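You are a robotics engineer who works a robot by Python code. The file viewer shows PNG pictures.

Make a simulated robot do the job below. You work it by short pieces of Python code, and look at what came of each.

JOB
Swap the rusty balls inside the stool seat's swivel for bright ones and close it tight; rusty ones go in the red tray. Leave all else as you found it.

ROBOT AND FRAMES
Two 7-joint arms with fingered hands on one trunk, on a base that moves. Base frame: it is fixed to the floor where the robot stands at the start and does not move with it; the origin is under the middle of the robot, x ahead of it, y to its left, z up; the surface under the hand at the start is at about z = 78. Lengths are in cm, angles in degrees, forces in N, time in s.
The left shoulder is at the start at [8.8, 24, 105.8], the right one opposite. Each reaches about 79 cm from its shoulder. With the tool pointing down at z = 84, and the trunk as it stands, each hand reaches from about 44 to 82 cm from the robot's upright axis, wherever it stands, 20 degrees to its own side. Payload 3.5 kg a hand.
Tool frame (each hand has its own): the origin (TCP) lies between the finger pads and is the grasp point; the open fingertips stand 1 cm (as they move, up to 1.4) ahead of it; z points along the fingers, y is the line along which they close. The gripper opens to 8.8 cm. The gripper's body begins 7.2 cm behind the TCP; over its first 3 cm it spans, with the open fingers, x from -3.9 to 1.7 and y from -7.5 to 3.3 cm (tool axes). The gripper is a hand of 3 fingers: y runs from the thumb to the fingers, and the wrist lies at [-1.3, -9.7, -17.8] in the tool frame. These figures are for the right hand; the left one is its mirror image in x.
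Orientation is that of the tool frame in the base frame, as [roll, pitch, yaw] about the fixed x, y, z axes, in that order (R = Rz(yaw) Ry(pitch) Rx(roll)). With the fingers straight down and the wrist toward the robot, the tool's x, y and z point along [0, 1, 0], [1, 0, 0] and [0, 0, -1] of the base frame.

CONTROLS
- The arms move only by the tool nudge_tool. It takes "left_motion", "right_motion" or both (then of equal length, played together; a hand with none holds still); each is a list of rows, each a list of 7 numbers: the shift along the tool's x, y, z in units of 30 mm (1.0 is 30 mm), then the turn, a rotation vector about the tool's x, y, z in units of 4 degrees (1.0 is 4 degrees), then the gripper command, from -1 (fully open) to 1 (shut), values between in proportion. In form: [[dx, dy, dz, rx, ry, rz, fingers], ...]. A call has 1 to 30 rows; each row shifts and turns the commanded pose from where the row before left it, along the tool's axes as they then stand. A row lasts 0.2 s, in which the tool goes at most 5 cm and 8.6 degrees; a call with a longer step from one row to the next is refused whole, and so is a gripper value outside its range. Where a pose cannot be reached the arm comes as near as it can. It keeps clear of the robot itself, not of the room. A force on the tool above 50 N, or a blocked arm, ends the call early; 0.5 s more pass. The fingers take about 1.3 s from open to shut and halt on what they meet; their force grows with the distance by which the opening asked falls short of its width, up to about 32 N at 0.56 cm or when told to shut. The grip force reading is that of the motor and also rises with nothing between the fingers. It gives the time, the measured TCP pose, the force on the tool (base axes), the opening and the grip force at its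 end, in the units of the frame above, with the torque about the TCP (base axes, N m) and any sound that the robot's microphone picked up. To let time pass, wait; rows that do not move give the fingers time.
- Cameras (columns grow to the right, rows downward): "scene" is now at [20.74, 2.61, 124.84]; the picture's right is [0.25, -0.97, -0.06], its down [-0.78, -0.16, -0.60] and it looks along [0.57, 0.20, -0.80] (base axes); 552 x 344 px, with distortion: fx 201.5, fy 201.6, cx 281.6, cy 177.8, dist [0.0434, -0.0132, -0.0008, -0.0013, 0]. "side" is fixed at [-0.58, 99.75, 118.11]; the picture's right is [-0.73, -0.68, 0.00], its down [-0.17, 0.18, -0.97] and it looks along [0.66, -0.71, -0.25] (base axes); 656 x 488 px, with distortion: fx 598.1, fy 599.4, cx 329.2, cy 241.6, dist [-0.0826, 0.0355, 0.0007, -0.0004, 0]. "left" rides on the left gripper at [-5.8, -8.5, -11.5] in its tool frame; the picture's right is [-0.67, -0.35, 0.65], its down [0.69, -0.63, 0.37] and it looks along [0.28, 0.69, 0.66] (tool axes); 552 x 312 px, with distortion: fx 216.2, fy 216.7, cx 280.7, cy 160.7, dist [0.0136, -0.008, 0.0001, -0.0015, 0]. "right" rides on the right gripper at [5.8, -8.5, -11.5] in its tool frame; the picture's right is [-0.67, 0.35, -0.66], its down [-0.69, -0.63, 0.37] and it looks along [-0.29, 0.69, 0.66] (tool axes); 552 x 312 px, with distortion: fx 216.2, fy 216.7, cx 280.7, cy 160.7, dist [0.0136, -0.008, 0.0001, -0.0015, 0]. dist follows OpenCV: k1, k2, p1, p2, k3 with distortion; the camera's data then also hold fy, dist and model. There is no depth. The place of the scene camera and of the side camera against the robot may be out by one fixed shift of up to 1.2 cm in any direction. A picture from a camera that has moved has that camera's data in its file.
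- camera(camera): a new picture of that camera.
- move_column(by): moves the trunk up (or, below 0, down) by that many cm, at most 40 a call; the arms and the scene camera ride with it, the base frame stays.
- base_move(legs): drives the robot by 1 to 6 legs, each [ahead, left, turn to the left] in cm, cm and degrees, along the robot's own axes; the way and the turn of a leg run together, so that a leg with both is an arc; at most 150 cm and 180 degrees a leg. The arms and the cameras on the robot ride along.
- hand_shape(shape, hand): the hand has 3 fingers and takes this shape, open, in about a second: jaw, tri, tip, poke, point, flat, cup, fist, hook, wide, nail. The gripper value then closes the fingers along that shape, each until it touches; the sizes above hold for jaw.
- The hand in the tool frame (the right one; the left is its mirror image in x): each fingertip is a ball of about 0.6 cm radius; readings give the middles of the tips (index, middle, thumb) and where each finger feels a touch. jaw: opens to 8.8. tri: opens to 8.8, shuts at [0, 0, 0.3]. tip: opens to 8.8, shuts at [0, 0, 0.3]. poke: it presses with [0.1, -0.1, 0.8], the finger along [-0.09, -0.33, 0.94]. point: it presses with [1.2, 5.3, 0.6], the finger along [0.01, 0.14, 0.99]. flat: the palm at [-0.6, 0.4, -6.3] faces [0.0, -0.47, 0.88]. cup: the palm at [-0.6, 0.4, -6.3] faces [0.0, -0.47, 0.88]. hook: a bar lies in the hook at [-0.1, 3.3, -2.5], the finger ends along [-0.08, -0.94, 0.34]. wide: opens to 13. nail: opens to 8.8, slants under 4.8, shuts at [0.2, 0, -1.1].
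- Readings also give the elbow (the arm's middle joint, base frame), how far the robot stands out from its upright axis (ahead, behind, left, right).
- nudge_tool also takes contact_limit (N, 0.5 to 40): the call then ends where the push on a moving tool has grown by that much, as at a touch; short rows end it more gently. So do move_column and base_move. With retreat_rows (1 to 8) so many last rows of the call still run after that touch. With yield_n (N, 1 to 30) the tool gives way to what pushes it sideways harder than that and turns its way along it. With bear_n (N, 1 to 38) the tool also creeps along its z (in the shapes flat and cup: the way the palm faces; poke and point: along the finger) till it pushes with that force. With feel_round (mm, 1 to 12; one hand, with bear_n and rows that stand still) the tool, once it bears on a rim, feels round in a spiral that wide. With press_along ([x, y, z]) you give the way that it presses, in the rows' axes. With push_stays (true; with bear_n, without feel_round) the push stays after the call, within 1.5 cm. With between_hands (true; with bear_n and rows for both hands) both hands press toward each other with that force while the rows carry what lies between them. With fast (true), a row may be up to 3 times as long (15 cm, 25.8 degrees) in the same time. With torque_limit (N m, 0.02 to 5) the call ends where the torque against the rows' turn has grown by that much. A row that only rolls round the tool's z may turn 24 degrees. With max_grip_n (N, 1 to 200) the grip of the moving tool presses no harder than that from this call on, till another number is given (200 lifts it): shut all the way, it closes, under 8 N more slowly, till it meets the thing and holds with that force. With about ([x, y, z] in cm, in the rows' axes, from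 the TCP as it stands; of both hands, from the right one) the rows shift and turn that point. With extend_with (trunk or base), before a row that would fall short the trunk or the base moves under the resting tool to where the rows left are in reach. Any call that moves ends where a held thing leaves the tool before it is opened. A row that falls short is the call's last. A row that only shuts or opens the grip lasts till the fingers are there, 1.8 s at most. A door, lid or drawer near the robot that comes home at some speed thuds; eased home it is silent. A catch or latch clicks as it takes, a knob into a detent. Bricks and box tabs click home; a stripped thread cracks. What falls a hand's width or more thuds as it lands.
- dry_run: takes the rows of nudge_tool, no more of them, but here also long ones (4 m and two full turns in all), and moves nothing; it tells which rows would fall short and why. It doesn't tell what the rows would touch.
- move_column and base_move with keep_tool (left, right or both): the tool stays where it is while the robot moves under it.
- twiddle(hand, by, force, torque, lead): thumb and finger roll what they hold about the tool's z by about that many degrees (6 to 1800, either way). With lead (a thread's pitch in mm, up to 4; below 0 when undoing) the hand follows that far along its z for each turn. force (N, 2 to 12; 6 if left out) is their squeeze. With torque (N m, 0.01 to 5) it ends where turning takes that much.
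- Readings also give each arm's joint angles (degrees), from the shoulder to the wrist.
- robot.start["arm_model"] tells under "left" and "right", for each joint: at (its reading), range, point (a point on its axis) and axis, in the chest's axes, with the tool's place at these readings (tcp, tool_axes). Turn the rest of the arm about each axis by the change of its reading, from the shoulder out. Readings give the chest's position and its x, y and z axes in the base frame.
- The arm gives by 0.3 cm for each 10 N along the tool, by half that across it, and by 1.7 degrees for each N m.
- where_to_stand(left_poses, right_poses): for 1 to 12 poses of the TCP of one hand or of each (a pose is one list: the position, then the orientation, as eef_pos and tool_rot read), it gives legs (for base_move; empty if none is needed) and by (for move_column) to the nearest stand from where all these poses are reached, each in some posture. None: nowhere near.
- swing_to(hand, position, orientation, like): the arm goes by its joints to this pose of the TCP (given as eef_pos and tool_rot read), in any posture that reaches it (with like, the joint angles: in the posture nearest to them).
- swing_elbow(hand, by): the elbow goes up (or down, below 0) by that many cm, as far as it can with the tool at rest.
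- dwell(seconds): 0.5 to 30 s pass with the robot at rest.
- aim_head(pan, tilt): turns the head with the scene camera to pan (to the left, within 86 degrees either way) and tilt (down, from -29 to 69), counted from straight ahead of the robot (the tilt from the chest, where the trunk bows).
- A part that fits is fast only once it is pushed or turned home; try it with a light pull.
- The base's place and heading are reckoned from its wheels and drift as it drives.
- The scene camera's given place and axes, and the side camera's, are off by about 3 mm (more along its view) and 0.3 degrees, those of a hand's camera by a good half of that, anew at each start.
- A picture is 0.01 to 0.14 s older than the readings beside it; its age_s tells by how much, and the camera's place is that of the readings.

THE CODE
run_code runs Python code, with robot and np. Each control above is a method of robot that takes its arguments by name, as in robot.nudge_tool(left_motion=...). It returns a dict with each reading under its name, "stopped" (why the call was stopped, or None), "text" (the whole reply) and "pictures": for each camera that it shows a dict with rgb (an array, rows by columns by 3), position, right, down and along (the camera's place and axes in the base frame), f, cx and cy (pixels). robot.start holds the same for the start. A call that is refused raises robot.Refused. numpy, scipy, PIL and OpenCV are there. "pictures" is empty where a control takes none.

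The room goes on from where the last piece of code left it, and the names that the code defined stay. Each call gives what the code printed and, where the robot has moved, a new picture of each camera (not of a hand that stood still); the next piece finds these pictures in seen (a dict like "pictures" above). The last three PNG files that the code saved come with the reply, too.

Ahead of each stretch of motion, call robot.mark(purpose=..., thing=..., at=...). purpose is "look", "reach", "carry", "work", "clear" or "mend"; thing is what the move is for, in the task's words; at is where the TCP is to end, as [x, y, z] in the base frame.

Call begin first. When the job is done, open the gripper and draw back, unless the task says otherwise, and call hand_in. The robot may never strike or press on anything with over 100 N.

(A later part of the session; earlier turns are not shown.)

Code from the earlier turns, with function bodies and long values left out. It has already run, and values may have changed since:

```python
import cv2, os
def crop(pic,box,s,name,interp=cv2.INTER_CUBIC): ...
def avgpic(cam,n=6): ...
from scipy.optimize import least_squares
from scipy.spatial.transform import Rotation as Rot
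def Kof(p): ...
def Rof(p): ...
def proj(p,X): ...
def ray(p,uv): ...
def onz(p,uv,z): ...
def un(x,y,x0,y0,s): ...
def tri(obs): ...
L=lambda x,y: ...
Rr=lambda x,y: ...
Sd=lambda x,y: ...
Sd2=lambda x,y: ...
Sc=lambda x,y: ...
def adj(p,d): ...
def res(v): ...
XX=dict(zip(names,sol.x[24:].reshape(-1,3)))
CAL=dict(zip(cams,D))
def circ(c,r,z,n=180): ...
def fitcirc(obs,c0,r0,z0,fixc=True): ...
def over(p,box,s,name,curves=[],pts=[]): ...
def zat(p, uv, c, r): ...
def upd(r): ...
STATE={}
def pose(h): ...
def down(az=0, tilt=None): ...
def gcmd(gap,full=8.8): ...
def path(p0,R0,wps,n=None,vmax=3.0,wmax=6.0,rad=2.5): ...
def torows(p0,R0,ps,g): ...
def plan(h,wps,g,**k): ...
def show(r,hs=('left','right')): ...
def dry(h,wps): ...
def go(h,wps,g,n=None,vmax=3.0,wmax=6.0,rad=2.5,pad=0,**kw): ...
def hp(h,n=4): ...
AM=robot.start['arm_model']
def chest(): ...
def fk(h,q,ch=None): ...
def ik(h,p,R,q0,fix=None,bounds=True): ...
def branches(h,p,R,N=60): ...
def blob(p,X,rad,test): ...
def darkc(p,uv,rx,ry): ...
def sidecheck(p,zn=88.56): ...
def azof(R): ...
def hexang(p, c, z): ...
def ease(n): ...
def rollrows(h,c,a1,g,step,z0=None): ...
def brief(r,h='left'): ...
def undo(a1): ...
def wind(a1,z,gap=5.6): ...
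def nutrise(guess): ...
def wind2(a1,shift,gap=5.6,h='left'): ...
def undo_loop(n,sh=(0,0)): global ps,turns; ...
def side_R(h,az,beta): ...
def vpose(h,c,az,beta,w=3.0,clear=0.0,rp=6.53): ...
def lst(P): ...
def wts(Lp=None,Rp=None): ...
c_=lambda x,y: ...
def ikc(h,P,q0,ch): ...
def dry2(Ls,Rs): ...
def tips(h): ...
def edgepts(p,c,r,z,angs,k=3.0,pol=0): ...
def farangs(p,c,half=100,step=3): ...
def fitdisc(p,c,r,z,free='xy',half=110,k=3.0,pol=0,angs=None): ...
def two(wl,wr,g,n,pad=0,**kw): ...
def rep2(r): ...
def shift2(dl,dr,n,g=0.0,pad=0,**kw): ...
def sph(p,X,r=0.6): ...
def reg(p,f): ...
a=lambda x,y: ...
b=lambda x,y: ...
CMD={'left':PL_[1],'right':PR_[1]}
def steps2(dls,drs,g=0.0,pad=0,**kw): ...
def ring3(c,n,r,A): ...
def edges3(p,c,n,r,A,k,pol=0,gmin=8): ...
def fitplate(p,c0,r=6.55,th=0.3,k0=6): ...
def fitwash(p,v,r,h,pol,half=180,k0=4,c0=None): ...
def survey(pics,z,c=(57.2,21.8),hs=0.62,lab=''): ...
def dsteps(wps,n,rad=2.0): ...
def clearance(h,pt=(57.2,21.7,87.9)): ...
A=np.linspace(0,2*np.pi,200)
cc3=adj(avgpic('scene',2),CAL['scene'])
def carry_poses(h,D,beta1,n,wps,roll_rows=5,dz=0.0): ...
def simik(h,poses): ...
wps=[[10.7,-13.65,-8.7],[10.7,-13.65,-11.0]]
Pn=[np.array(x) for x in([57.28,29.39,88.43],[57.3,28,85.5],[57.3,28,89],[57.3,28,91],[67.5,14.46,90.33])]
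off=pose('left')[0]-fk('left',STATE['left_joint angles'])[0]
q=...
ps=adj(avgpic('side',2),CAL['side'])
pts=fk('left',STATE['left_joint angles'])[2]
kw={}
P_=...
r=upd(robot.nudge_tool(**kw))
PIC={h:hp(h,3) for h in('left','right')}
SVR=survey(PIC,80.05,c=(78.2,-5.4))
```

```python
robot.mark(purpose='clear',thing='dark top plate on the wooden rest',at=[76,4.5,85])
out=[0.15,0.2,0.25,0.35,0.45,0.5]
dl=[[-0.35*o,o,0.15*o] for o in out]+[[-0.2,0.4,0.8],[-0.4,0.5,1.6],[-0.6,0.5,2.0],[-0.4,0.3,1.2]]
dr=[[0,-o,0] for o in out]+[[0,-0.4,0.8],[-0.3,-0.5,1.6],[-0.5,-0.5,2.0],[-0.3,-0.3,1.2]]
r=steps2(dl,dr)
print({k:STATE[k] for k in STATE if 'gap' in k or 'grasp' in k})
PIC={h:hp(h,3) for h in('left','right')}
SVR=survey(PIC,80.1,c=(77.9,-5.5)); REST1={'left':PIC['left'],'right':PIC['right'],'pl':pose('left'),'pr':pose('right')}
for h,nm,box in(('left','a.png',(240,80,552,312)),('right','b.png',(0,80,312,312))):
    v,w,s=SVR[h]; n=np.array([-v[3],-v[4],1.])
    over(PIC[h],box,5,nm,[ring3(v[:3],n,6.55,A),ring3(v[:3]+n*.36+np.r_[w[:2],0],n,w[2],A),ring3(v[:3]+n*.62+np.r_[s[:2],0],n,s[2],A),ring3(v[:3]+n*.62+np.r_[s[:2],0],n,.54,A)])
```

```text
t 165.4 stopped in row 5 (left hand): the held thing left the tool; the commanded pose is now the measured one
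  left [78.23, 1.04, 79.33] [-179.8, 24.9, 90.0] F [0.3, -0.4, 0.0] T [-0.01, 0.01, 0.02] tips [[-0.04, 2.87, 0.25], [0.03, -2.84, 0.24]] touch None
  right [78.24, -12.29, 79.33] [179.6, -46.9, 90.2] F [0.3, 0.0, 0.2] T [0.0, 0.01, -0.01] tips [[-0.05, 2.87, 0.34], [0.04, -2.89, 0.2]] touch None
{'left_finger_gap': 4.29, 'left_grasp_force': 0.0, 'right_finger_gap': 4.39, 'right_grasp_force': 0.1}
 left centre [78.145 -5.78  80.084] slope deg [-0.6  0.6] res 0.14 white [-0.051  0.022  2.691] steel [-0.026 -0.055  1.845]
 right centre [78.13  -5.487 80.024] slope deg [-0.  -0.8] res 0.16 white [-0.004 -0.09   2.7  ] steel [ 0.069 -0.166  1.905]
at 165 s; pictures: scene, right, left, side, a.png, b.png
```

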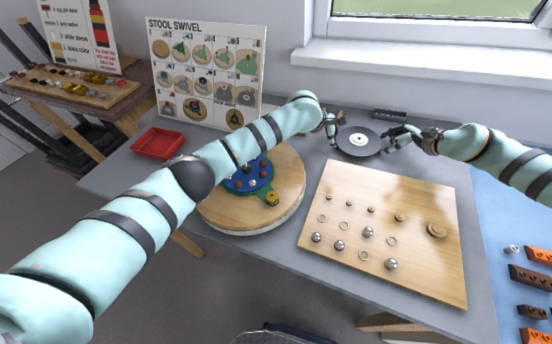

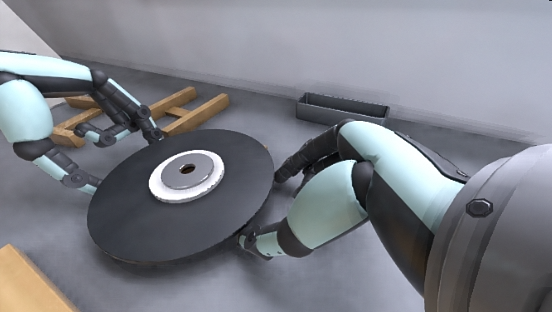

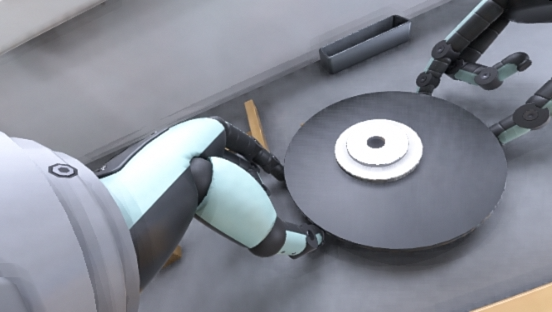

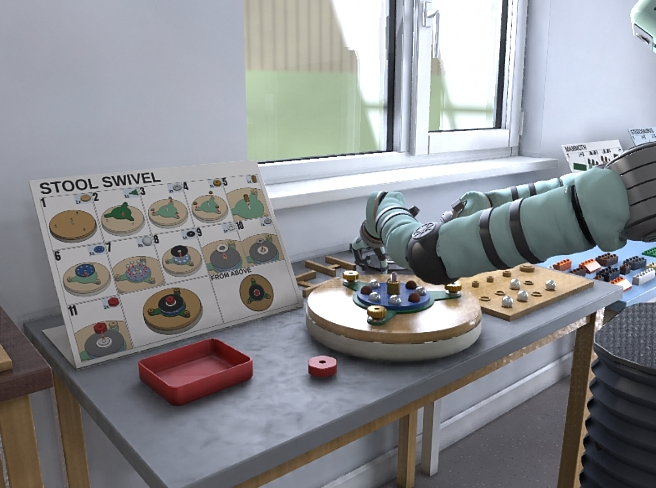

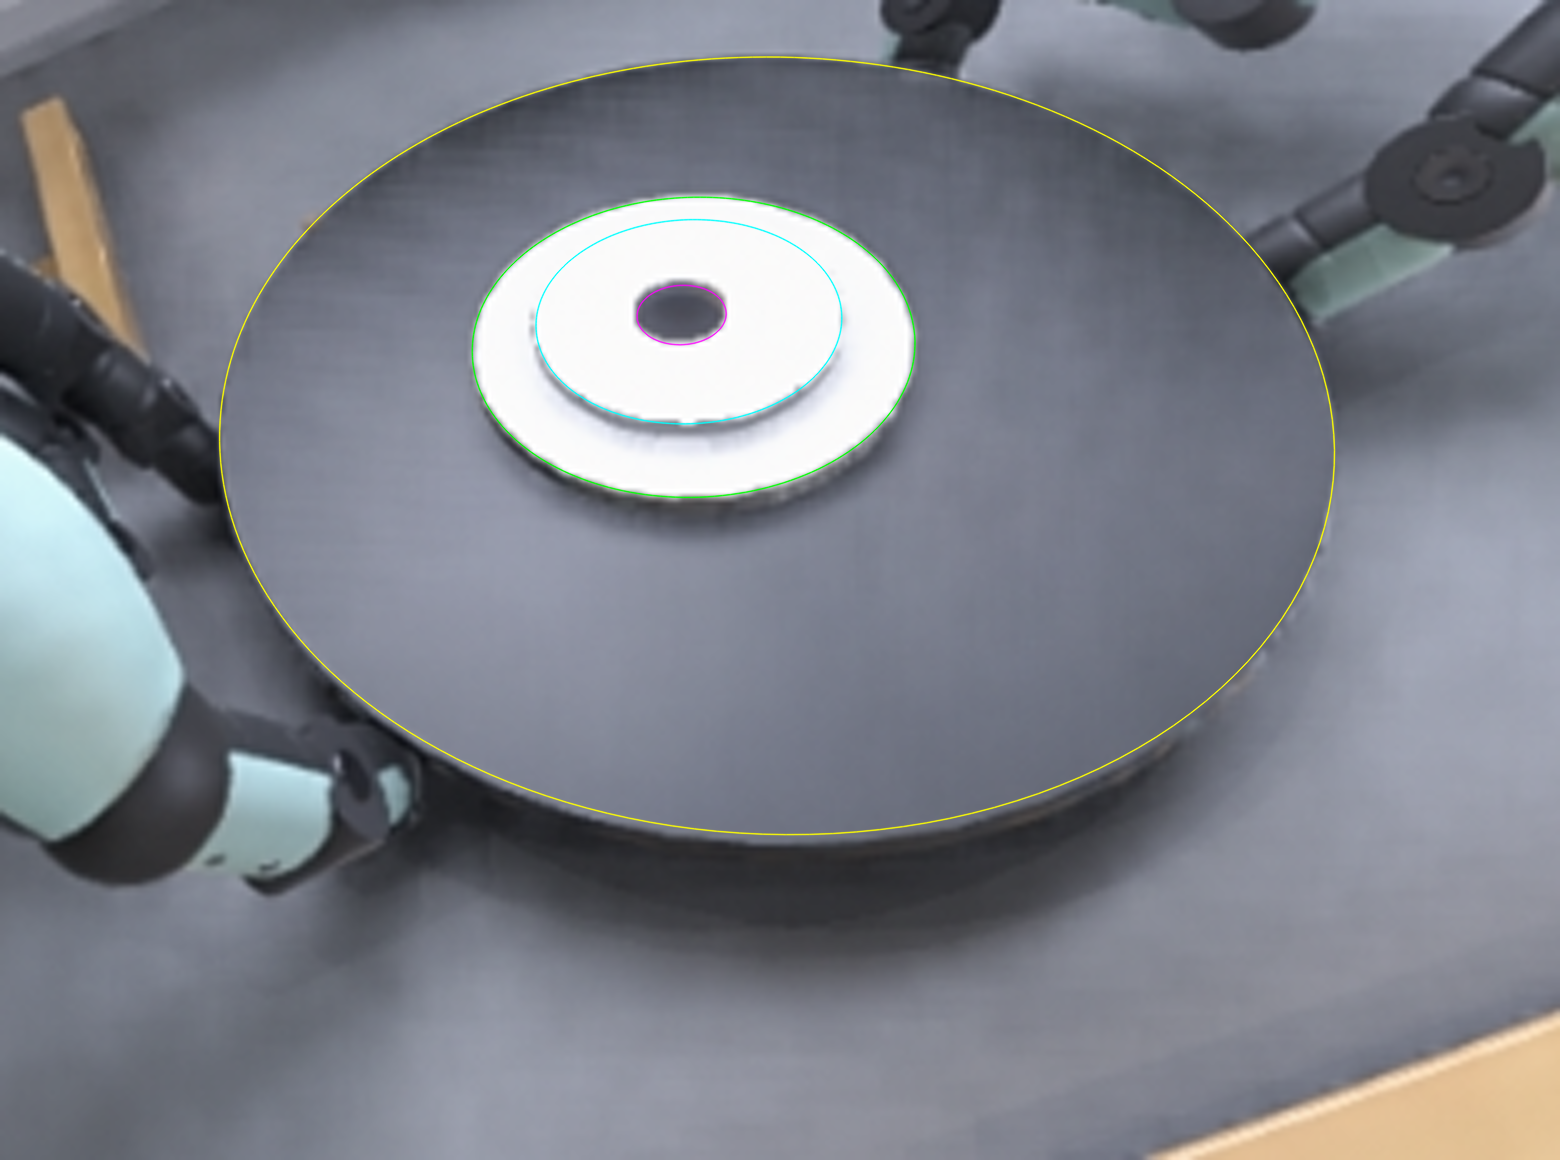

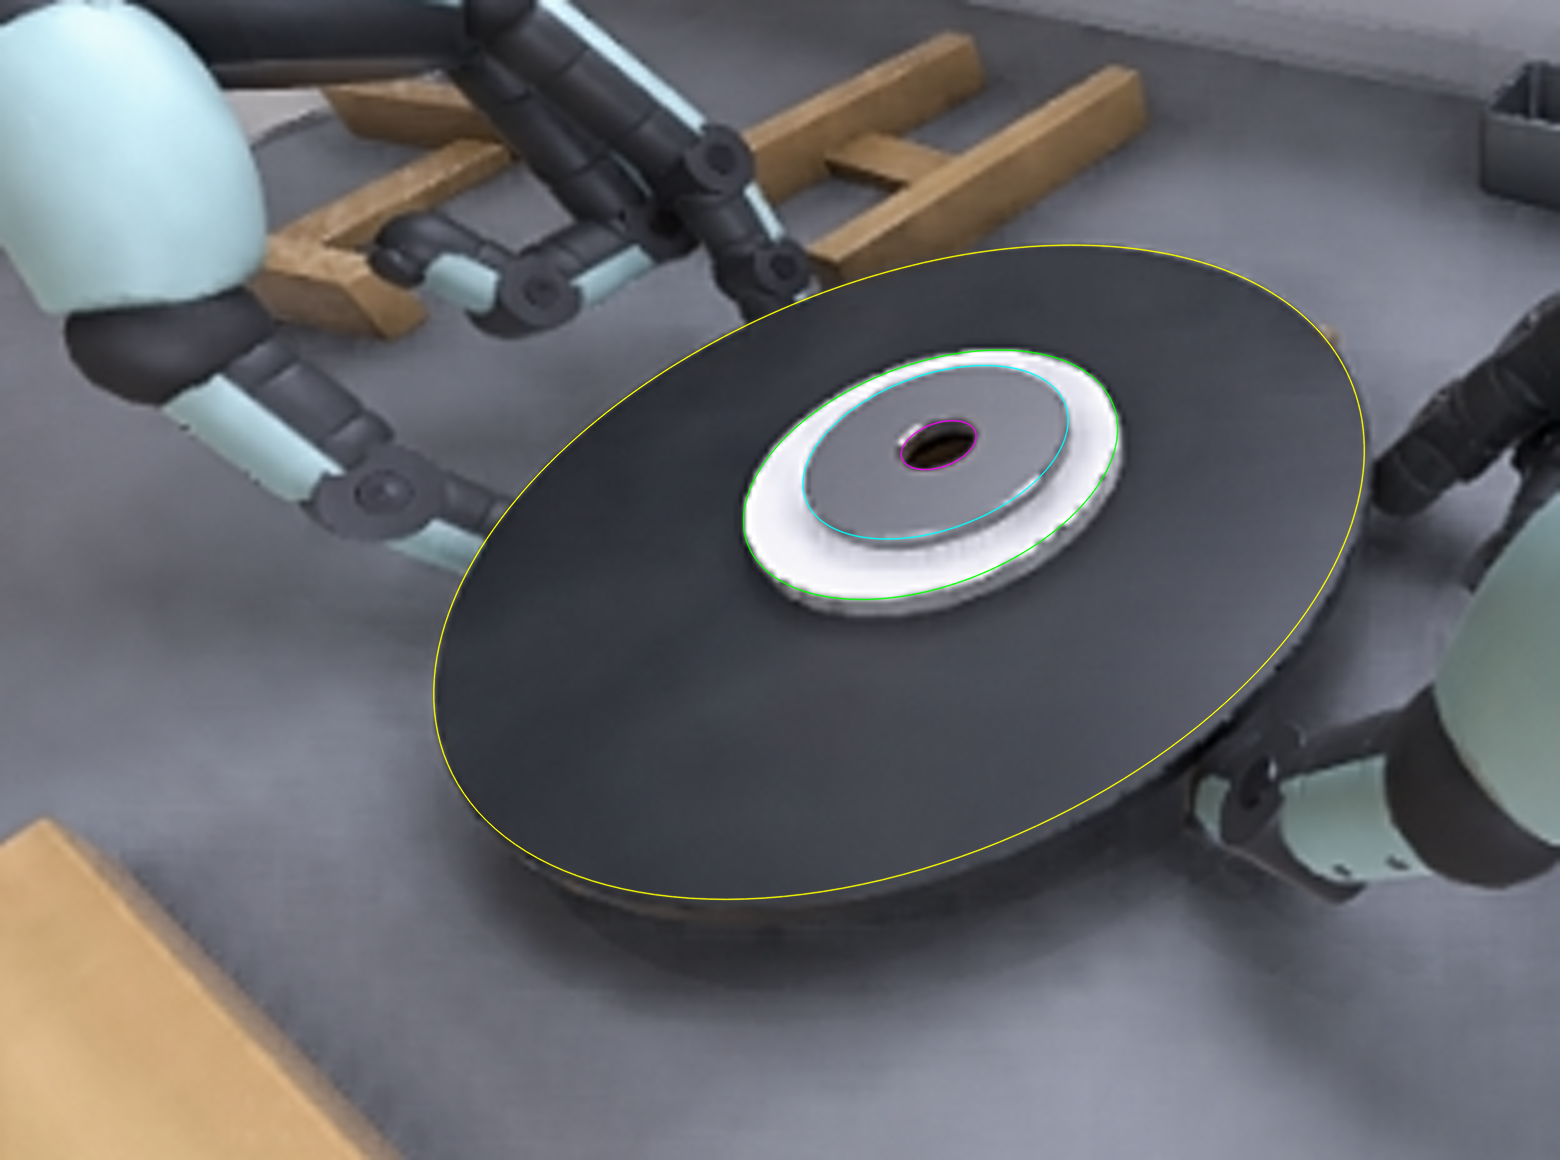

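```python
PLATE_REST=np.array([78.14,-5.63,80.05])
a=lambda x,y:un(x,y,200,90,8)
OFF=np.array([0.12,0.13,0])
ys={'yfar':a(512,397),'yleft':a(24,682),'yright':a(579,845)}
dd=np.mean([XX[k]+OFF-onz(cc3,uv,85.25) for k,uv in ys.items()],0); print('scene offset',dd,[XX[k]+OFF-onz(cc3,uv,85.25) for k,uv in ys.items()])
AX2=np.array([57.2,21.75])
for nm,q in [('rusty',(328,541)),('bright',(434,537)),('rusty',(512,586)),('rusty',(512,673)),('bright',(423,744)),('rusty',(310,753)),('bright',(232,691)),('bright',(244,605))]:
    X=onz(cc3,a(*q),84.65)+dd; d=X[:2]-AX2; print(nm,X,'r %.2f'%np.linalg.norm(d),'ang %.1f'%np.degrees(np.arctan2(d[1],d[0])))
BB={k:XX[k]+OFF for k in('b1','b2','b3','b4')}
for k,B in BB.items():
  for az in(10,30,50):
    print(k,az,dry('right',[([70,-14,88],side_R('right',0,30)),([58,-12,91],down(az)),(B+[0,0,7],down(az)),(B+[0,0,0.2],down(az)),(B+[0,0,11],down(az))]).split('\n')[0])
```

```text
scene offset [-0.022 -0.031  0.003] [array([-0.111, -0.053, -0.   ]), array([ 0.067, -0.034, -0.   ]), array([-0.023, -0.006,  0.01 ])]
rusty [60.745 24.774 84.653] r 4.66 ang 40.5
bright [61.591 21.327 84.653] r 4.41 ang -5.5
rusty [60.035 18.122 84.653] r 4.60 ang -52.0
rusty [56.632 17.055 84.653] r 4.73 ang -96.9
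bright [53.515 18.888 84.653] r 4.67 ang -142.2
rusty [52.512 22.142 84.653] r 4.70 ang 175.2
bright [54.232 25.432 84.653] r 4.73 ang 128.9
bright [57.582 26.457 84.653] r 4.72 ang 85.4
b1 10 every row is in reach
b1 30 every row is in reach
b1 50 every row is in reach
b2 10 every row is in reach
b2 30 right hand would fall short: row 4 (row 4: joint 5 at its end (1 is at the shoulder); short by 1.5 cm and 0.0 degrees; another posture of the arm reaches the last pose; with extend_with the robot looks for a place from which the rows are in reach)
b2 50 every row is in reach
b3 10 every row is in reach
b3 30 every row is in reach
b3 50 every row is in reach
b4 10 right hand would fall short: row 3, 4, 5 (row 3: joint 4 at its end (1 is at the shoulder); short by 6.1 cm and 0.0 degrees; the last pose is in reach with the trunk moved by 10.0 cm; with extend_with the robot looks for a place from which the rows are in reach)
b4 30 right hand would fall short: row 3, 4, 5 (row 3: joint 4 at its end (1 is at the shoulder); short by 5.5 cm and 0.0 degrees; the last pose is in reach with the trunk moved by 5.0 cm; with extend_with the robot looks for a place from which the rows are in reach)
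b4 50 right hand would fall short: row 3, 4, 5 (row 3: joint 4 at its end (1 is at the shoulder); short by 3.2 cm and 0.0 degrees; another posture of the arm reaches the last pose; with extend_with the robot looks for a place from which the rows are in reach)
at 165 s; pictures: scene, side
```

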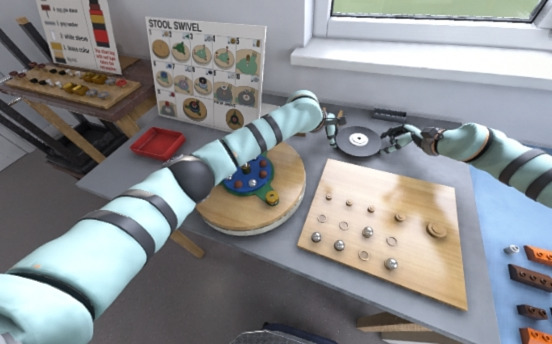

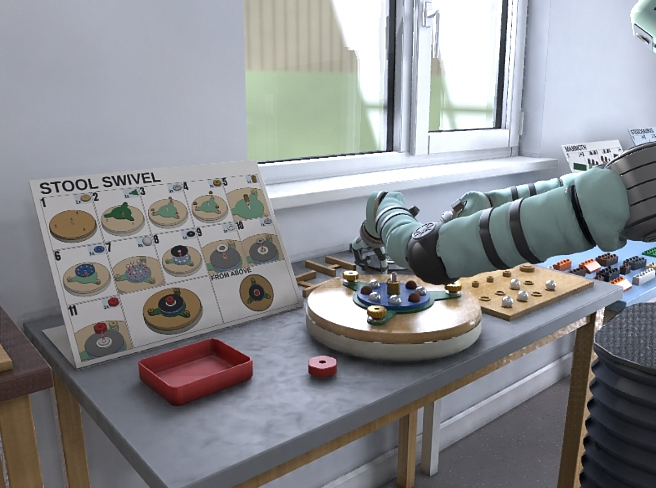

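```python
RB=4.65; ZB=84.6
def pocket(phi,z=ZB): return np.array([AX2[0]+RB*np.cos(np.radians(phi)),AX2[1]+RB*np.sin(np.radians(phi)),z])
def tp(h,X,az,beta=0):
    R=side_R(h,az,beta); return np.array(X,float)-R.apply([0,0,0.3]),R
def fastik(h,p,R,q,its=3):
    rg=np.array(AM[h]['range']); q=np.array(q,float); cR=chest()[1]
    for it in range(its):
        a,b,pts=fk(h,q); e=np.r_[p-a,(R*b.inv()).as_rotvec()*20]; J=np.zeros((6,7))
        m=AM[h]; Rm=np.eye(3)
        for i in range(7):
            ax=np.array(m['axis'][i]); ax/=np.linalg.norm(ax); w=cR@Rm@ax; J[:3,i]=np.cross(w,a-pts[i]); J[3:,i]=w*20
            Rm=Rm@Rot.from_rotvec(ax*np.radians(q[i]-m['at'][i])).as_matrix()
        q=q+np.degrees(J.T@np.linalg.solve(J@J.T+1e-3*np.eye(6),e))
    return q
def simseq(h,seq,q=None,verbose=True):
    q=np.array(STATE[h+'_joint angles'],float) if q is None else q; p,R=fk(h,q)[:2]; rg=np.array(AM[h]['range']); worst=1e9
    for nm,wps in seq:
        m=1e9; mj=0; ez=1e9
        for P_ in path(p,R,wps,vmax=2.0,wmax=4):
            q=fastik(h,P_[0],P_[1],q); mm=np.minimum(q-rg[:,0],rg[:,1]-q); ez=min(ez,fk(h,q)[2][3][2])
            if mm.min()<m: m=mm.min(); mj=mm.argmin()+1
        p,R=P_; worst=min(worst,m)
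        if verbose: print('  %-8s'%nm,q.round(0),'margin %.0f (j%d)'%(m,mj),'elbow',fk(h,q)[2][3].round(0),'low %.0f'%ez)
    return worst,q
TRAY=np.array([65.8,55.8,79.6])
up=lambda X,d:np.array(X,float)+[0,0,d]
for taz,tb in((0,0),(-25,0),(20,0),(0,-20)):
    print('tray',taz,tb)
    seq=[('out',[tp('left',[76.5,3,86],0,25)])]; prev=None
    for phi,az in((-51,-21),(-96,-64),(174,-38),(39,9)):
        seq+=[('pick%d'%phi,[tp('left',up(pocket(phi),8),az),tp('left',pocket(phi),az)]),('tray',[tp('left',up(pocket(phi),7),az),tp('left',up(TRAY,9),taz,tb),tp('left',TRAY,taz,tb),tp('left',up(TRAY,10),taz,tb)])]
    simseq('left',seq)
```

```text
tray 0 0
  out      [ 77.  32. -43.  72.  70. -72.  76.] margin 48 (j2) elbow [45. 30. 97.] low 95
  pick-51  [ 58.  64. -40. 120.  78. -85.  67.] margin 24 (j4) elbow [36. 46. 98.] low 97
  tray     [ 46.  84. -21.  69. 106. -71.  14.] margin 24 (j4) elbow [ 28.  52. 104.] low 99
  pick-96  [ 53.  64. -32. 114. 106. -79.  10.] margin 29 (j4) elbow [34. 47. 97.] low 97
  tray     [ 46.  83. -20.  69. 106. -72.  14.] margin 29 (j4) elbow [ 28.  52. 104.] low 97
  pick174  [ 40.  79. -27. 131.  88. -70.  41.] margin 13 (j4) elbow [ 28.  51. 101.] low 101
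  tray     [ 46.  83. -20.  69. 106. -72.  14.] margin 13 (j4) elbow [ 28.  52. 104.] low 100
  pick39   [ 59.  70. -43. 121.  76. -99. 100.] margin 22 (j4) elbow [ 34.  48. 100.] low 100
  tray     [ 46.  84. -21.  69. 107. -71.  14.] margin 22 (j4) elbow [ 28.  52. 104.] low 100
tray -25 0
  out      [ 77.  32. -43.  72.  70. -72.  76.] margin 48 (j2) elbow [45. 30. 97.] low 95
  pick-51  [ 58.  64. -40. 120.  78. -85.  67.] margin 24 (j4) elbow [36. 46. 98.] low 97
  tray     [ 54.  77. -17.  53. 122. -87. -18.] margin 24 (j4) elbow [ 31.  50. 103.] low 99
  pick-96  [ 53.  63. -31. 114. 106. -79.  10.] margin 29 (j4) elbow [34. 47. 97.] low 97
  tray     [ 54.  77. -17.  53. 122. -88. -18.] margin 29 (j4) elbow [ 31.  50. 103.] low 97
  pick174  [ 40.  79. -27. 131.  88. -69.  41.] margin 13 (j4) elbow [ 28.  51. 101.] low 101
  tray     [ 54.  77. -18.  53. 123. -87. -18.] margin 13 (j4) elbow [ 31.  50. 103.] low 99
  pick39   [ 60.  71. -45. 121.  76. -98. 101.] margin 22 (j4) elbow [ 34.  48. 101.] low 101
  tray     [ 55.  78. -21.  53. 124. -86. -19.] margin 22 (j4) elbow [ 31.  50. 104.] low 99
tray 20 0
  out      [ 77.  32. -43.  72.  70. -72.  76.] margin 48 (j2) elbow [45. 30. 97.] low 95
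  pick-51  [ 58.  64. -40. 120.  78. -85.  67.] margin 24 (j4) elbow [36. 46. 98.] low 97
  tray     [ 48.  86. -26.  77.  92. -71.  45.] margin 24 (j4) elbow [ 28.  52. 106.] low 99
  pick-96  [ 53.  64. -32. 114. 106. -78.  10.] margin 29 (j4) elbow [34. 47. 97.] low 97
  tray     [ 47.  86. -25.  77.  92. -71.  45.] margin 29 (j4) elbow [ 28.  52. 105.] low 98
  pick174  [ 41.  80. -27. 131.  88. -69.  41.] margin 13 (j4) elbow [ 28.  52. 101.] low 101
  tray     [ 47.  86. -25.  77.  92. -72.  45.] margin 13 (j4) elbow [ 28.  52. 105.] low 101
  pick39   [ 58.  69. -42. 121.  76. -99. 100.] margin 22 (j4) elbow [ 34.  48. 100.] low 100
  tray     [ 47.  86. -25.  77.  92. -72.  45.] margin 22 (j4) elbow [ 28.  52. 105.] low 100
tray 0 -20
  out      [ 77.  32. -43.  72.  70. -72.  76.] margin 48 (j2) elbow [45. 30. 97.] low 95
  pick-51  [ 58.  64. -40. 120.  78. -85.  67.] margin 24 (j4) elbow [36. 46. 98.] low 97
  tray     [ 47.  87. -28.  83.  83. -69.  27.] margin 24 (j4) elbow [ 27.  52. 106.] low 99
  pick-96  [ 54.  65. -34. 114. 106. -77.   9.] margin 29 (j4) elbow [34. 47. 98.] low 98
  tray     [ 47.  87. -27.  83.  83. -69.  27.] margin 29 (j4) elbow [ 27.  52. 106.] low 98
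  pick174  [ 42.  81. -29. 131.  88. -68.  41.] margin 12 (j4) elbow [ 28.  52. 102.] low 102
  tray     [ 46.  86. -27.  83.  83. -69.  27.] margin 12 (j4) elbow [ 27.  52. 105.] low 101
  pick39   [  58.   69.  -41.  121.   76. -100.  100.] margin 23 (j4) elbow [ 34.  48. 100.] low 100
  tray     [ 46.  86. -26.  83.  83. -70.  27.] margin 23 (j4) elbow [ 27.  52. 105.] low 100
at 165 s; pictures: none, as the robot has not moved
```

```python
for lab,jobs in {
 'A':[('b3',40,15,-51,39,10),('b4',55,25,-96,54,10),('b2',35,10,174,28,10),('b1',45,10,39,69,10)],
 'B':[('b3',20,0,-51,39,0),('b4',55,25,-96,54,0),('b2',10,0,174,28,0),('b1',45,0,39,69,0)],
 'C':[('b3',55,20,-51,92,0),('b4',60,25,-96,54,15),('b2',50,20,174,28,15),('b1',55,20,39,69,10)]}.items():
    print(lab); seq=[('out',[tp('right',[77,-14,86],0,47)])]
    for k,az,be,phi,az2,be2 in jobs:
        seq+=[(k,[tp('right',up(BB[k],9),az,be),tp('right',BB[k],az,be)]),('put%d'%phi,[tp('right',up(BB[k],10),az,be),tp('right',up(pocket(phi),6),az2,be2),tp('right',pocket(phi),az2,be2),tp('right',up(pocket(phi),6),az2,be2)])]
    simseq('right',seq)
```

```text
A
  out      [  80.   57.  -69.   73.  -80.   30. -153.] margin 12 (j7) elbow [ 42. -41. 102.] low 98
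  b3       [  86.   70.  -88.  131. -138.   43. -129.] margin 10 (j4) elbow [ 39. -45. 107.] low 103
  put-51   [ 113.   20.  -84.   78. -117.   58. -142.] margin 10 (j4) elbow [ 47. -19. 112.] low 107
  b4       [  78.   82.  -84.  131.  -91.   32. -180.] margin -10 (j7) elbow [ 34. -49. 107.] low 107
  put-96   [ 112.   24.  -83.   84. -107.   53. -157.] margin -10 (j7) elbow [ 48. -21. 112.] low 108
  b2       [  96.   55.  -96.  138. -163.   65. -106.] margin 1 (j5) elbow [ 44. -39. 108.] low 108
  put174   [ 118.   13.  -85.   86. -132.   70. -115.] margin 2 (j5) elbow [ 46. -14. 113.] low 108
  b1       [  98.   47.  -94.  130. -154.   58. -114.] margin 10 (j5) elbow [ 46. -35. 107.] low 107
  put39    [ 113.    0.  -78.   37.  -84.   63. -209.] margin -38 (j7) elbow [ 44.  -9. 109.] low 106
B
  out      [  80.   57.  -69.   73.  -80.   30. -153.] margin 12 (j7) elbow [ 42. -41. 102.] low 98
  b3       [ 102.   57. -102.  138. -167.   80. -102.] margin -3 (j5) elbow [ 44. -39. 111.] low 103
  put-51   [ 117.   17.  -87.   77. -123.   64. -142.] margin -2 (j5) elbow [ 47. -17. 113.] low 110
  b4       [  78.   82.  -84.  131.  -91.   32. -180.] margin -10 (j7) elbow [ 34. -49. 107.] low 107
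  put-96   [ 116.   22.  -86.   86. -117.   58. -152.] margin -10 (j7) elbow [ 47. -19. 113.] low 108
  b2       [ 113.   37. -106.  137. -166.   96.  -83.] margin -2 (j5) elbow [ 47. -27. 113.] low 113
  put174   [ 123.    8.  -87.   82. -133.   78. -121.] margin -1 (j5) elbow [ 45. -12. 115.] low 112
  b1       [ 105.   42.  -99.  131. -160.   69. -113.] margin 4 (j5) elbow [ 47. -31. 110.] low 110
  put39    [ 115.    3.  -81.   47.  -94.   58. -198.] margin -26 (j7) elbow [ 45. -10. 110.] low 107
C
  out      [  80.   57.  -69.   73.  -80.   30. -153.] margin 12 (j7) elbow [ 42. -41. 102.] low 98
  b3       [  81.   69.  -81.  122. -102.   38. -172.] margin -3 (j7) elbow [ 39. -46. 105.] low 103
  put-51   [ 109.   14.  -77.   57.  -85.   66. -231.] margin -59 (j7) elbow [ 47. -16. 109.] low 106
  b4       [  73.   80.  -78.  129.  -86.   38. -191.] margin -57 (j7) elbow [ 34. -49. 106.] low 106
  put-96   [ 108.   25.  -80.   82. -104.   54. -161.] margin -19 (j7) elbow [ 48. -22. 110.] low 106
  b2       [  85.   62.  -85.  131. -134.   43. -135.] margin 10 (j4) elbow [ 41. -42. 104.] low 104
  put174   [ 114.   15.  -81.   88. -135.   69. -114.] margin 9 (j4) elbow [ 47. -16. 111.] low 105
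  b1       [  88.   52.  -85.  123. -129.   43. -139.] margin 17 (j4) elbow [ 44. -38. 104.] low 104
  put39    [ 112.   -0.  -76.   37.  -86.   64. -209.] margin -38 (j7) elbow [ 44.  -9. 108.] low 104
at 165 s; pictures: none, as the robot has not moved
```

```python
def handpts(h,t=2.1):
    s=1 if h=='left' else -1
    chains=[[((0,-t,.3),.6),((0,-t-.85,-1.7),.85),((0,-t-1.3,-4.2),.95),((0,-3,-7),1.6)],[((0,t,.3),.6),((0,t+.65,-1.2),.72),((0,t+1.2,-3),.75),((0,2,-7),.8)],[((.8*s,2.9,-3),.75),((.8*s,.9,-2.9),.7),((.8*s,-.3,-4),.6)]]
    o=[]
    for c in chains:
        for (a_,ra),(b_,rb) in zip(c[:-1],c[1:]):
            for u in np.linspace(0,1,7): o.append(np.r_[np.array(a_)*(1-u)+np.array(b_)*u,ra*(1-u)+rb*u])
    return np.array(o)
def room(h,phi,az,be,t=2.1):
    p,R=tp(h,pocket(phi,84.9),az,be); H=handpts(h,t); X=p+R.apply(H[:,:3]); rr=np.linalg.norm(X[:,:2]-AX2,axis=1)
    cyl=lambda r,z:np.min(np.hypot(np.clip(rr-r,0,None),np.clip(X[:,2]-z,0,None))-H[:,3])
    nb=min(np.min(np.linalg.norm(X-pocket(phi+d),axis=1)-1-H[:,3]) for d in(45,-45))
    return round(min(cyl(1.05,86.4),cyl(.4,87.9)),2),round(nb,2)
for phi,az in((-51,-21),(-96,-64),(174,-38),(39,9),(174,24)): print('left',phi,az,room('left',phi,az,0),room('left',phi,az,0,2.3))
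qm=np.array([100,45,-88,115,-135,52,-120.])
def marg(P_):
    p,R=fk('right',qm)[:2]; q=qm.copy()
    for X in path(p,R,[P_],vmax=4,wmax=8): q=fastik('right',X[0],X[1],q,2)
    rg=np.array(AM['right']['range']); return np.min(np.minimum(q-rg[:,0],rg[:,1]-q)),q
for phi in(39,-51,-96,174):
    o=[]
    for az in range(-25,76,5):
        for be in(-10,0,10,20):
            rm=room('right',phi,az,be)
            if min(rm)>0.15:
                m,q=marg(tp('right',pocket(phi,85),az,be))
                if m>6: o.append((az,be,rm,int(m)))
    print('put',phi,sorted(o,key=lambda x:-min(min(x[2]),x[3]/25))[:6])
for k in BB:
    o=[(az,be,int(marg(tp('right',BB[k],az,be))[0])) for az in range(0,61,10) for be in(10,20,30,40)]
    print(k,sorted(o,key=lambda x:-x[2])[:7])
```

```text
left -51 -21 (np.float64(0.74), np.float64(0.69)) (np.float64(0.67), np.float64(0.65))
left -96 -64 (np.float64(0.83), np.float64(0.62)) (np.float64(0.77), np.float64(0.57))
left 174 -38 (np.float64(0.84), np.float64(0.63)) (np.float64(0.84), np.float64(0.57))
left 39 9 (np.float64(0.74), np.float64(0.69)) (np.float64(0.67), np.float64(0.65))
left 174 24 (np.float64(0.86), np.float64(0.7)) (np.float64(0.78), np.float64(0.65))
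put 39 [(5, 10, (np.float64(0.61), np.float64(0.57)), 19), (10, 0, (np.float64(0.7), np.float64(0.73)), 13), (15, 0, (np.float64(0.49), np.float64(0.91)), 15), (5, 0, (np.float64(0.93), np.float64(0.55)), 11), (0, 10, (np.float64(0.83), np.float64(0.41)), 18), (0, 20, (np.float64(0.47), np.float64(0.41)), 17)]
put -51 [(-25, 10, (np.float64(0.85), np.float64(0.77)), 18), (-20, 0, (np.float64(0.79), np.float64(0.65)), 18), (-20, 10, (np.float64(1.08), np.float64(0.59)), 18), (-25, 0, (np.float64(0.57), np.float64(0.84)), 16), (-15, 0, (np.float64(1.02), np.float64(0.48)), 20), (-15, -10, (np.float64(0.69), np.float64(0.5)), 11)]
put -96 [(55, 0, (np.float64(0.82), np.float64(0.73)), 24), (55, 10, (np.float64(1.07), np.float64(0.68)), 17), (60, 0, (np.float64(0.62), np.float64(0.91)), 16), (50, -10, (np.float64(0.75), np.float64(0.57)), 31), (50, 0, (np.float64(1.04), np.float64(0.56)), 31), (55, -10, (np.float64(0.55), np.float64(0.74)), 29)]
put 174 [(20, -10, (np.float64(0.94), np.float64(0.79)), 20), (15, -10, (np.float64(0.73), np.float64(0.98)), 18), (20, 0, (np.float64(0.66), np.float64(0.84)), 24), (25, 0, (np.float64(0.81), np.float64(0.66)), 25), (-25, 10, (np.float64(0.65), np.float64(1.06)), 16), (25, -10, (np.float64(1.16), np.float64(0.61)), 21)]
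b1 [(60, 20, 23), (50, 30, 22), (40, 40, 21), (50, 40, 20), (50, 20, 18), (60, 10, 18), (40, 30, 17)]
b2 [(50, 30, 17), (60, 20, 17), (40, 40, 16), (50, 20, 13), (40, 30, 12), (60, 10, 12), (30, 40, 11)]
b3 [(40, 30, 19), (30, 40, 18), (50, 20, 18), (40, 20, 15), (30, 30, 14), (50, 10, 14), (20, 40, 13)]
b4 [(30, 40, 8), (40, 30, 8), (50, 20, 7), (60, 10, 5), (20, 40, 3), (30, 30, 3), (40, 20, 3)]
at 165 s; pictures: none, as the robot has not moved
```

```python
def build(h,pre,wps,n,rad=3.0):
    p,R=pose(h); P_=[]; q=p.copy()
    for d in pre: q=q+np.array(d,float); P_.append((q.copy(),R))
    return P_+path(q,R,wps,n=n,rad=rad)
def both(Ls,Rs,gl,gr,check=True,**kw):
    n=max(len(Ls),len(Rs)); kwr={}
    for h,S,g in(('left',Ls,gl),('right',Rs,gr)):
        if not S: continue
        p,R=pose(h); g=list(g) if hasattr(g,'__len__') else [g]*len(S)
        rows=torows(p,R,S,g); rows+=[[0,0,0,0,0,0,g[-1]]]*(n-len(rows)); kwr[h+'_motion']=rows
        A_=np.array(rows); assert np.linalg.norm(A_[:,:3],axis=1).max()*3<4.9 and np.linalg.norm(A_[:,3:6],axis=1).max()*4<8.5,(h,np.linalg.norm(A_[:,:3],axis=1).max()*3,np.linalg.norm(A_[:,3:6],axis=1).max()*4)
    if check:
        t=robot.dry_run(**kwr)['text'].split('\n')[0]
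        if t!='every row is in reach': print('DRY:',robot.dry_run(**kwr)['text']); return None
    r=upd(robot.nudge_tool(**kwr,**kw)); rep3(r); return r
def rep3(r):
    print('t',r['time'],r['stopped'])
    for h in('left','right'):
        print(' ',h,r[h+'_eef_pos'],'az %.0f'%azof(pose(h)[1]),'F',r.get(h+'_mean force',r[h+'_wrist_force']),'gap',r[h+'_finger_gap'],'grip',r[h+'_grasp_force'],'tips',r[h+'_fingertips'][::2],'touch',r.get(h+'_touch'))
    for k in r:
        if 'sound' in k or 'hear' in k: print(k,r[k])
JOBS=[dict(phi=-51,laz=-21,b='b3',raz=40,rb=27,paz=-18,pb=10),dict(phi=-96,laz=-64,b='b4',raz=45,rb=28,paz=52,pb=0),dict(phi=174,laz=-38,b='b2',raz=50,rb=27,paz=25,pb=0),dict(phi=39,laz=9,b='b1',raz=50,rb=25,paz=8,pb=5)]
J=JOBS[0]; GO=gcmd(3.2); GB=gcmd(3.6)
Ls=build('left',[[-0.2,0.4,0.1],[-0.4,0.6,0.5],[-0.3,0.4,1.3]],[tp('left',[74,5,90],0,22),tp('left',up(pocket(J['phi']),7.5),J['laz']),tp('left',up(pocket(J['phi']),4.5),J['laz'])],14,rad=4)
Rs=build('right',[[0,-0.4,0],[0,-0.6,0.4],[-0.2,-0.4,1.3]],[tp('right',[74,-14.5,87],3,44),tp('right',up(BB[J['b']],7.5),J['raz'],J['rb']),tp('right',up(BB[J['b']],4),J['raz'],J['rb'])],14,rad=4)
robot.mark(purpose='reach',thing='rusty ball 1 (left hand) and bright ball 1 (right hand)',at=[float(x) for x in pocket(J['phi'],85.2)])
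r=both(Ls,Rs,[0.0]*4+[GO]*13,[0.0]*4+[GB]*13)
print(STATE['left_joint angles'],STATE['right_joint angles'])
```

```text
t 169.9 None
  left [60.0, 18.04, 89.32] az -21 F [0.5, -0.9, 0.2] gap 3.33 grip 0.1 tips [[0.04, 2.2, 0.3], [0.0, -2.3, 0.22]] touch None
  right [49.25, -8.29, 84.45] az 40 F [1.1, 1.3, 0.5] gap 3.54 grip 0.2 tips [[-0.02, 2.37, 0.3], [0.1, -2.59, 0.3]] touch None
[63.5, 66.5, -38.2, 121.4, 86.1, -90.5, 70.4] [82.2, 75.2, -78.8, 128.9, -110.6, 35.7, -144.6]
at 170 s; pictures: scene, right, left, side
```

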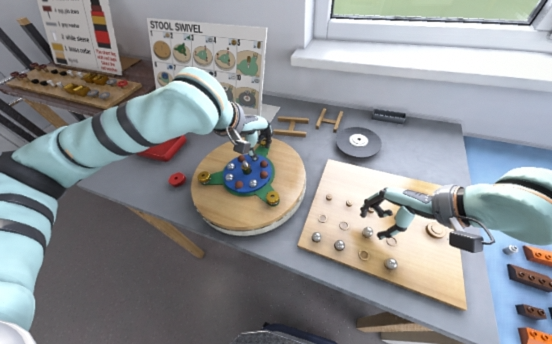

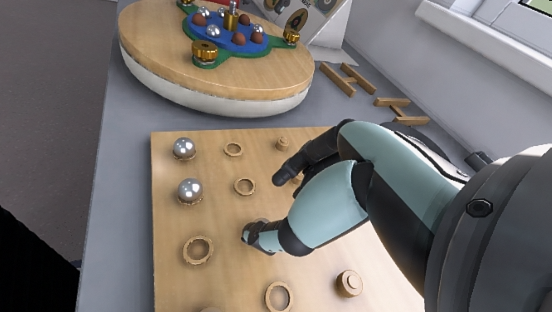

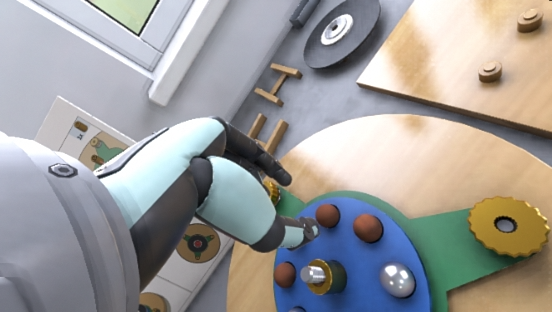

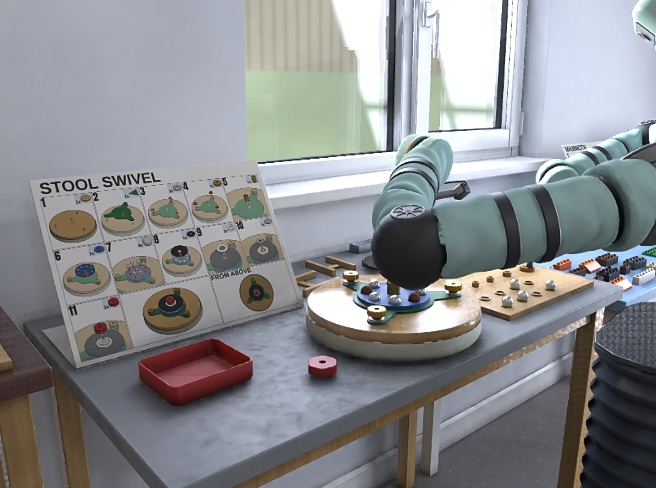

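```python
def fitsph(p,X,r,free='xy',k0=5,arc=None,gmin=8):
    im=cv2.GaussianBlur(p['rgb'].astype(np.float32),(0,0),0.5); H,Wd=im.shape[:2]
    v=np.r_[X,r].astype(float); idx=['xyzr'.index(c) for c in free]
    for k in(k0,2.5,1.6):
        U=proj(p,sph(p,v[:3],v[3]))[:-1]; c=U.mean(0); T=np.roll(U,-1,0)-np.roll(U,1,0); N=np.c_[T[:,1],-T[:,0]]; N/=np.linalg.norm(N,axis=1)[:,None]; N*=np.sign(((U-c)*N).sum(1))[:,None]
        ts=np.arange(-k,k+.01,.125); I=[]; Q=[]
        for i,(u,n) in enumerate(zip(U,N)):
            if arc is not None and n@np.array(arc[:2])<arc[2]: continue
            if not(k+2<u[0]<Wd-k-2 and k+2<u[1]<H-k-2): continue
            S=(u+ts[:,None]*n).astype(np.float32); val=cv2.remap(im,S[None,:,0],S[None,:,1],cv2.INTER_CUBIC)[0]
            g=np.linalg.norm(val[8:]-val[:-8],axis=1); j=np.argmax(g)
            if g[j]<gmin or j in(0,len(g)-1): continue
            lo,hi=max(0,j-5),min(len(g),j+6); w=np.clip(g[lo:hi]-.7*g[j],0,None); I.append(i); Q.append(u+n*(w@ts[4:-4][lo:hi]/w.sum()))
        I=np.array(I); Q=np.array(Q)
        def f(x):
            w=v.copy(); w[idx]=x; return ((proj(p,sph(p,w[:3],w[3]))[I]-Q)*N[I]).sum(1)
        s=least_squares(f,v[idx],loss='cauchy',f_scale=0.3); v[idx]=s.x
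    return v,round(float(np.median(np.abs(s.fun))),2)
HL,HR=hp('left'),hp('right')
cvs=[]
for phi in(39,-51,-96,-141):
    v,m=fitsph(HL,pocket(phi),1.0,'xyr'); d=v[:2]-AX2; print('L',phi,v,m,'r %.2f ang %.1f'%(np.linalg.norm(d),np.degrees(np.arctan2(d[1],d[0])))); cvs.append(sph(HL,v[:3],v[3]))
print('cage',fitdisc(HL,AX2,6.15,84.3,'xy',angs=np.arange(-170,-30,2.),k=4))
T=tips('left')
over(HL,(250,160,450,312),7,'a.png',cvs+[sph(HL,T[0]),sph(HL,T[2]),circ(AX2,0.34,87.85),circ(AX2,1.05,86.4)])
cvs=[]
for k in('b1','b2'):
    v,m=fitsph(HR,BB[k],1.0,'xyr'); print('R',k,v,m,v[:3]-BB[k]); cvs.append(sph(HR,v[:3],v[3]))
T=tips('right')
over(HR,(150,120,350,312),6,'b.png',cvs+[sph(HR,T[0]),sph(HR,T[2]),sph(HR,BB['b3'],1.0)]+[circ(XX[k]+OFF,1.0,79.55) for k in('r1','r2','r3','r4')])
```

```text
L 39 [60.699 24.562 84.6    1.046] 0.21 r 4.49 ang 38.8
L -51 [59.982 18.146 84.6    1.032] 0.15 r 4.55 ang -52.3
L -96 [56.627 17.155 84.6    1.035] 0.15 r 4.63 ang -97.1
code39:7: RuntimeWarning: invalid value encountered in sqrt
  return np.array(X)-v*r*r/d+r*np.sqrt(1-(r/d)**2)*(np.cos(t)[:,None]*a+np.sin(t)[:,None]*b)
L -141 [53.574 18.806 84.6    0.93 ] 0.13 r 4.67 ang -140.9
cage (array([57.142, 21.708, 84.3  ,  6.15 ]), 62, 0.1)
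R b1 [45.674  2.205 80.26   0.772] 0.26 [0.086 0.032 0.   ]
R b2 [44.987 -2.759 80.247  0.79 ] 0.21 [0.103 0.002 0.   ]
at 170 s; pictures: a.png, b.png
```

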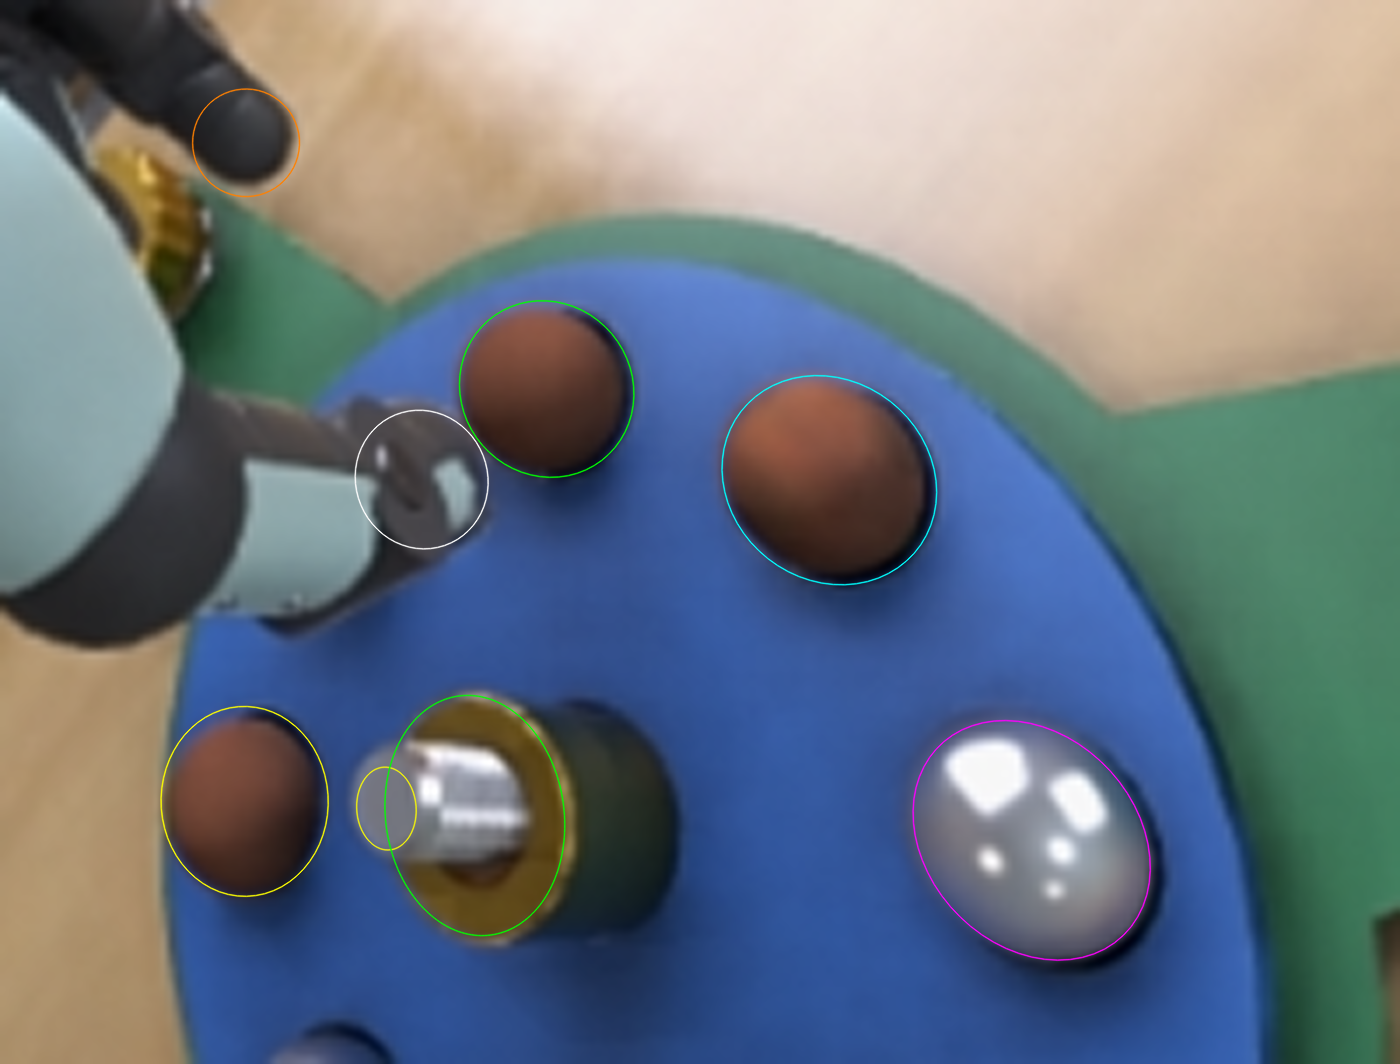

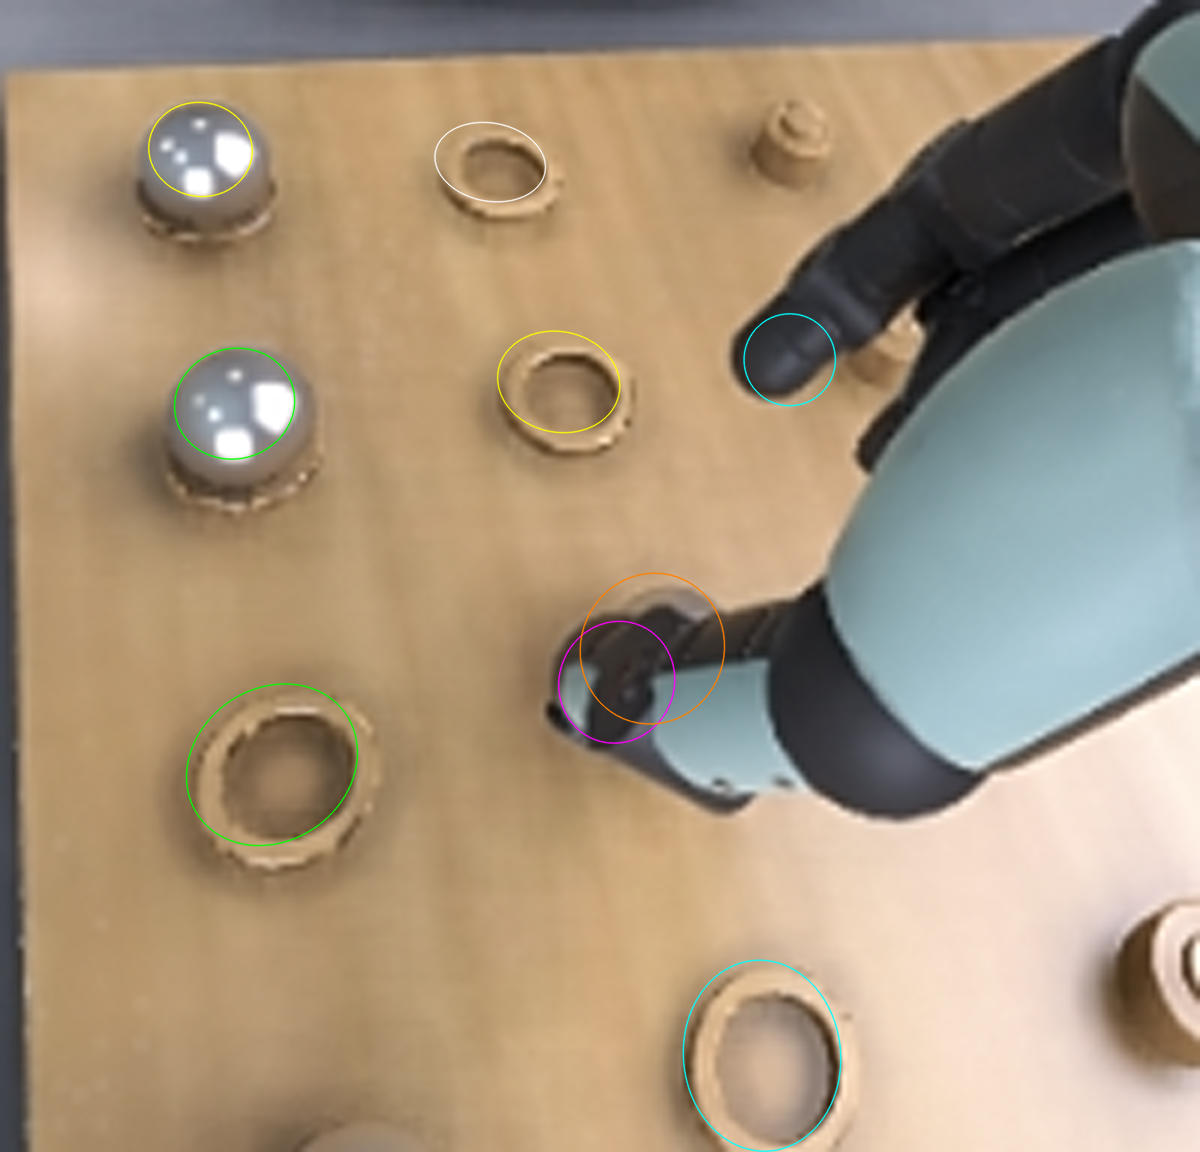

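```python
a=lambda x,y:un(x,y,150,120,6)
obs={'r1':a(499,172),'r2':a(566,394),'r3':a(285,775),'r4':a(772,1065),'b1':a(203,163),'b2':a(241,417),'p1':a(798,122)}
def regpts(p,obs,pts,prior=0.3):
    s=least_squares(lambda d:np.r_[np.concatenate([(proj(p,pts[k]+d)[0]-uv)/0.7 for k,uv in obs.items()]),d/prior],np.zeros(3),loss='soft_l1'); return s.x,(s.fun[:-3]*0.7).round(1)
BP={k:XX[k]+OFF for k in XX}
d,res_=regpts(HR,obs,BP); print(d,res_)
over(HR,(150,120,350,312),6,'b.png',[sph(HR,BP[k]+d,1.0) for k in('b1','b2','b3','b4')]+[circ(BP[k]+d,1.0,79.55+d[2]) for k in('r1','r2','r3','r4')])
DR=d
```

```text
[ 0.091 -0.18  -0.126] [-0.2 -0.1  0.2 -0.4 -0.  -0.   0.1 -0.   0.3  0.1 -0.5  0.2 -0.   0.2]
at 170 s; pictures: b.png
```

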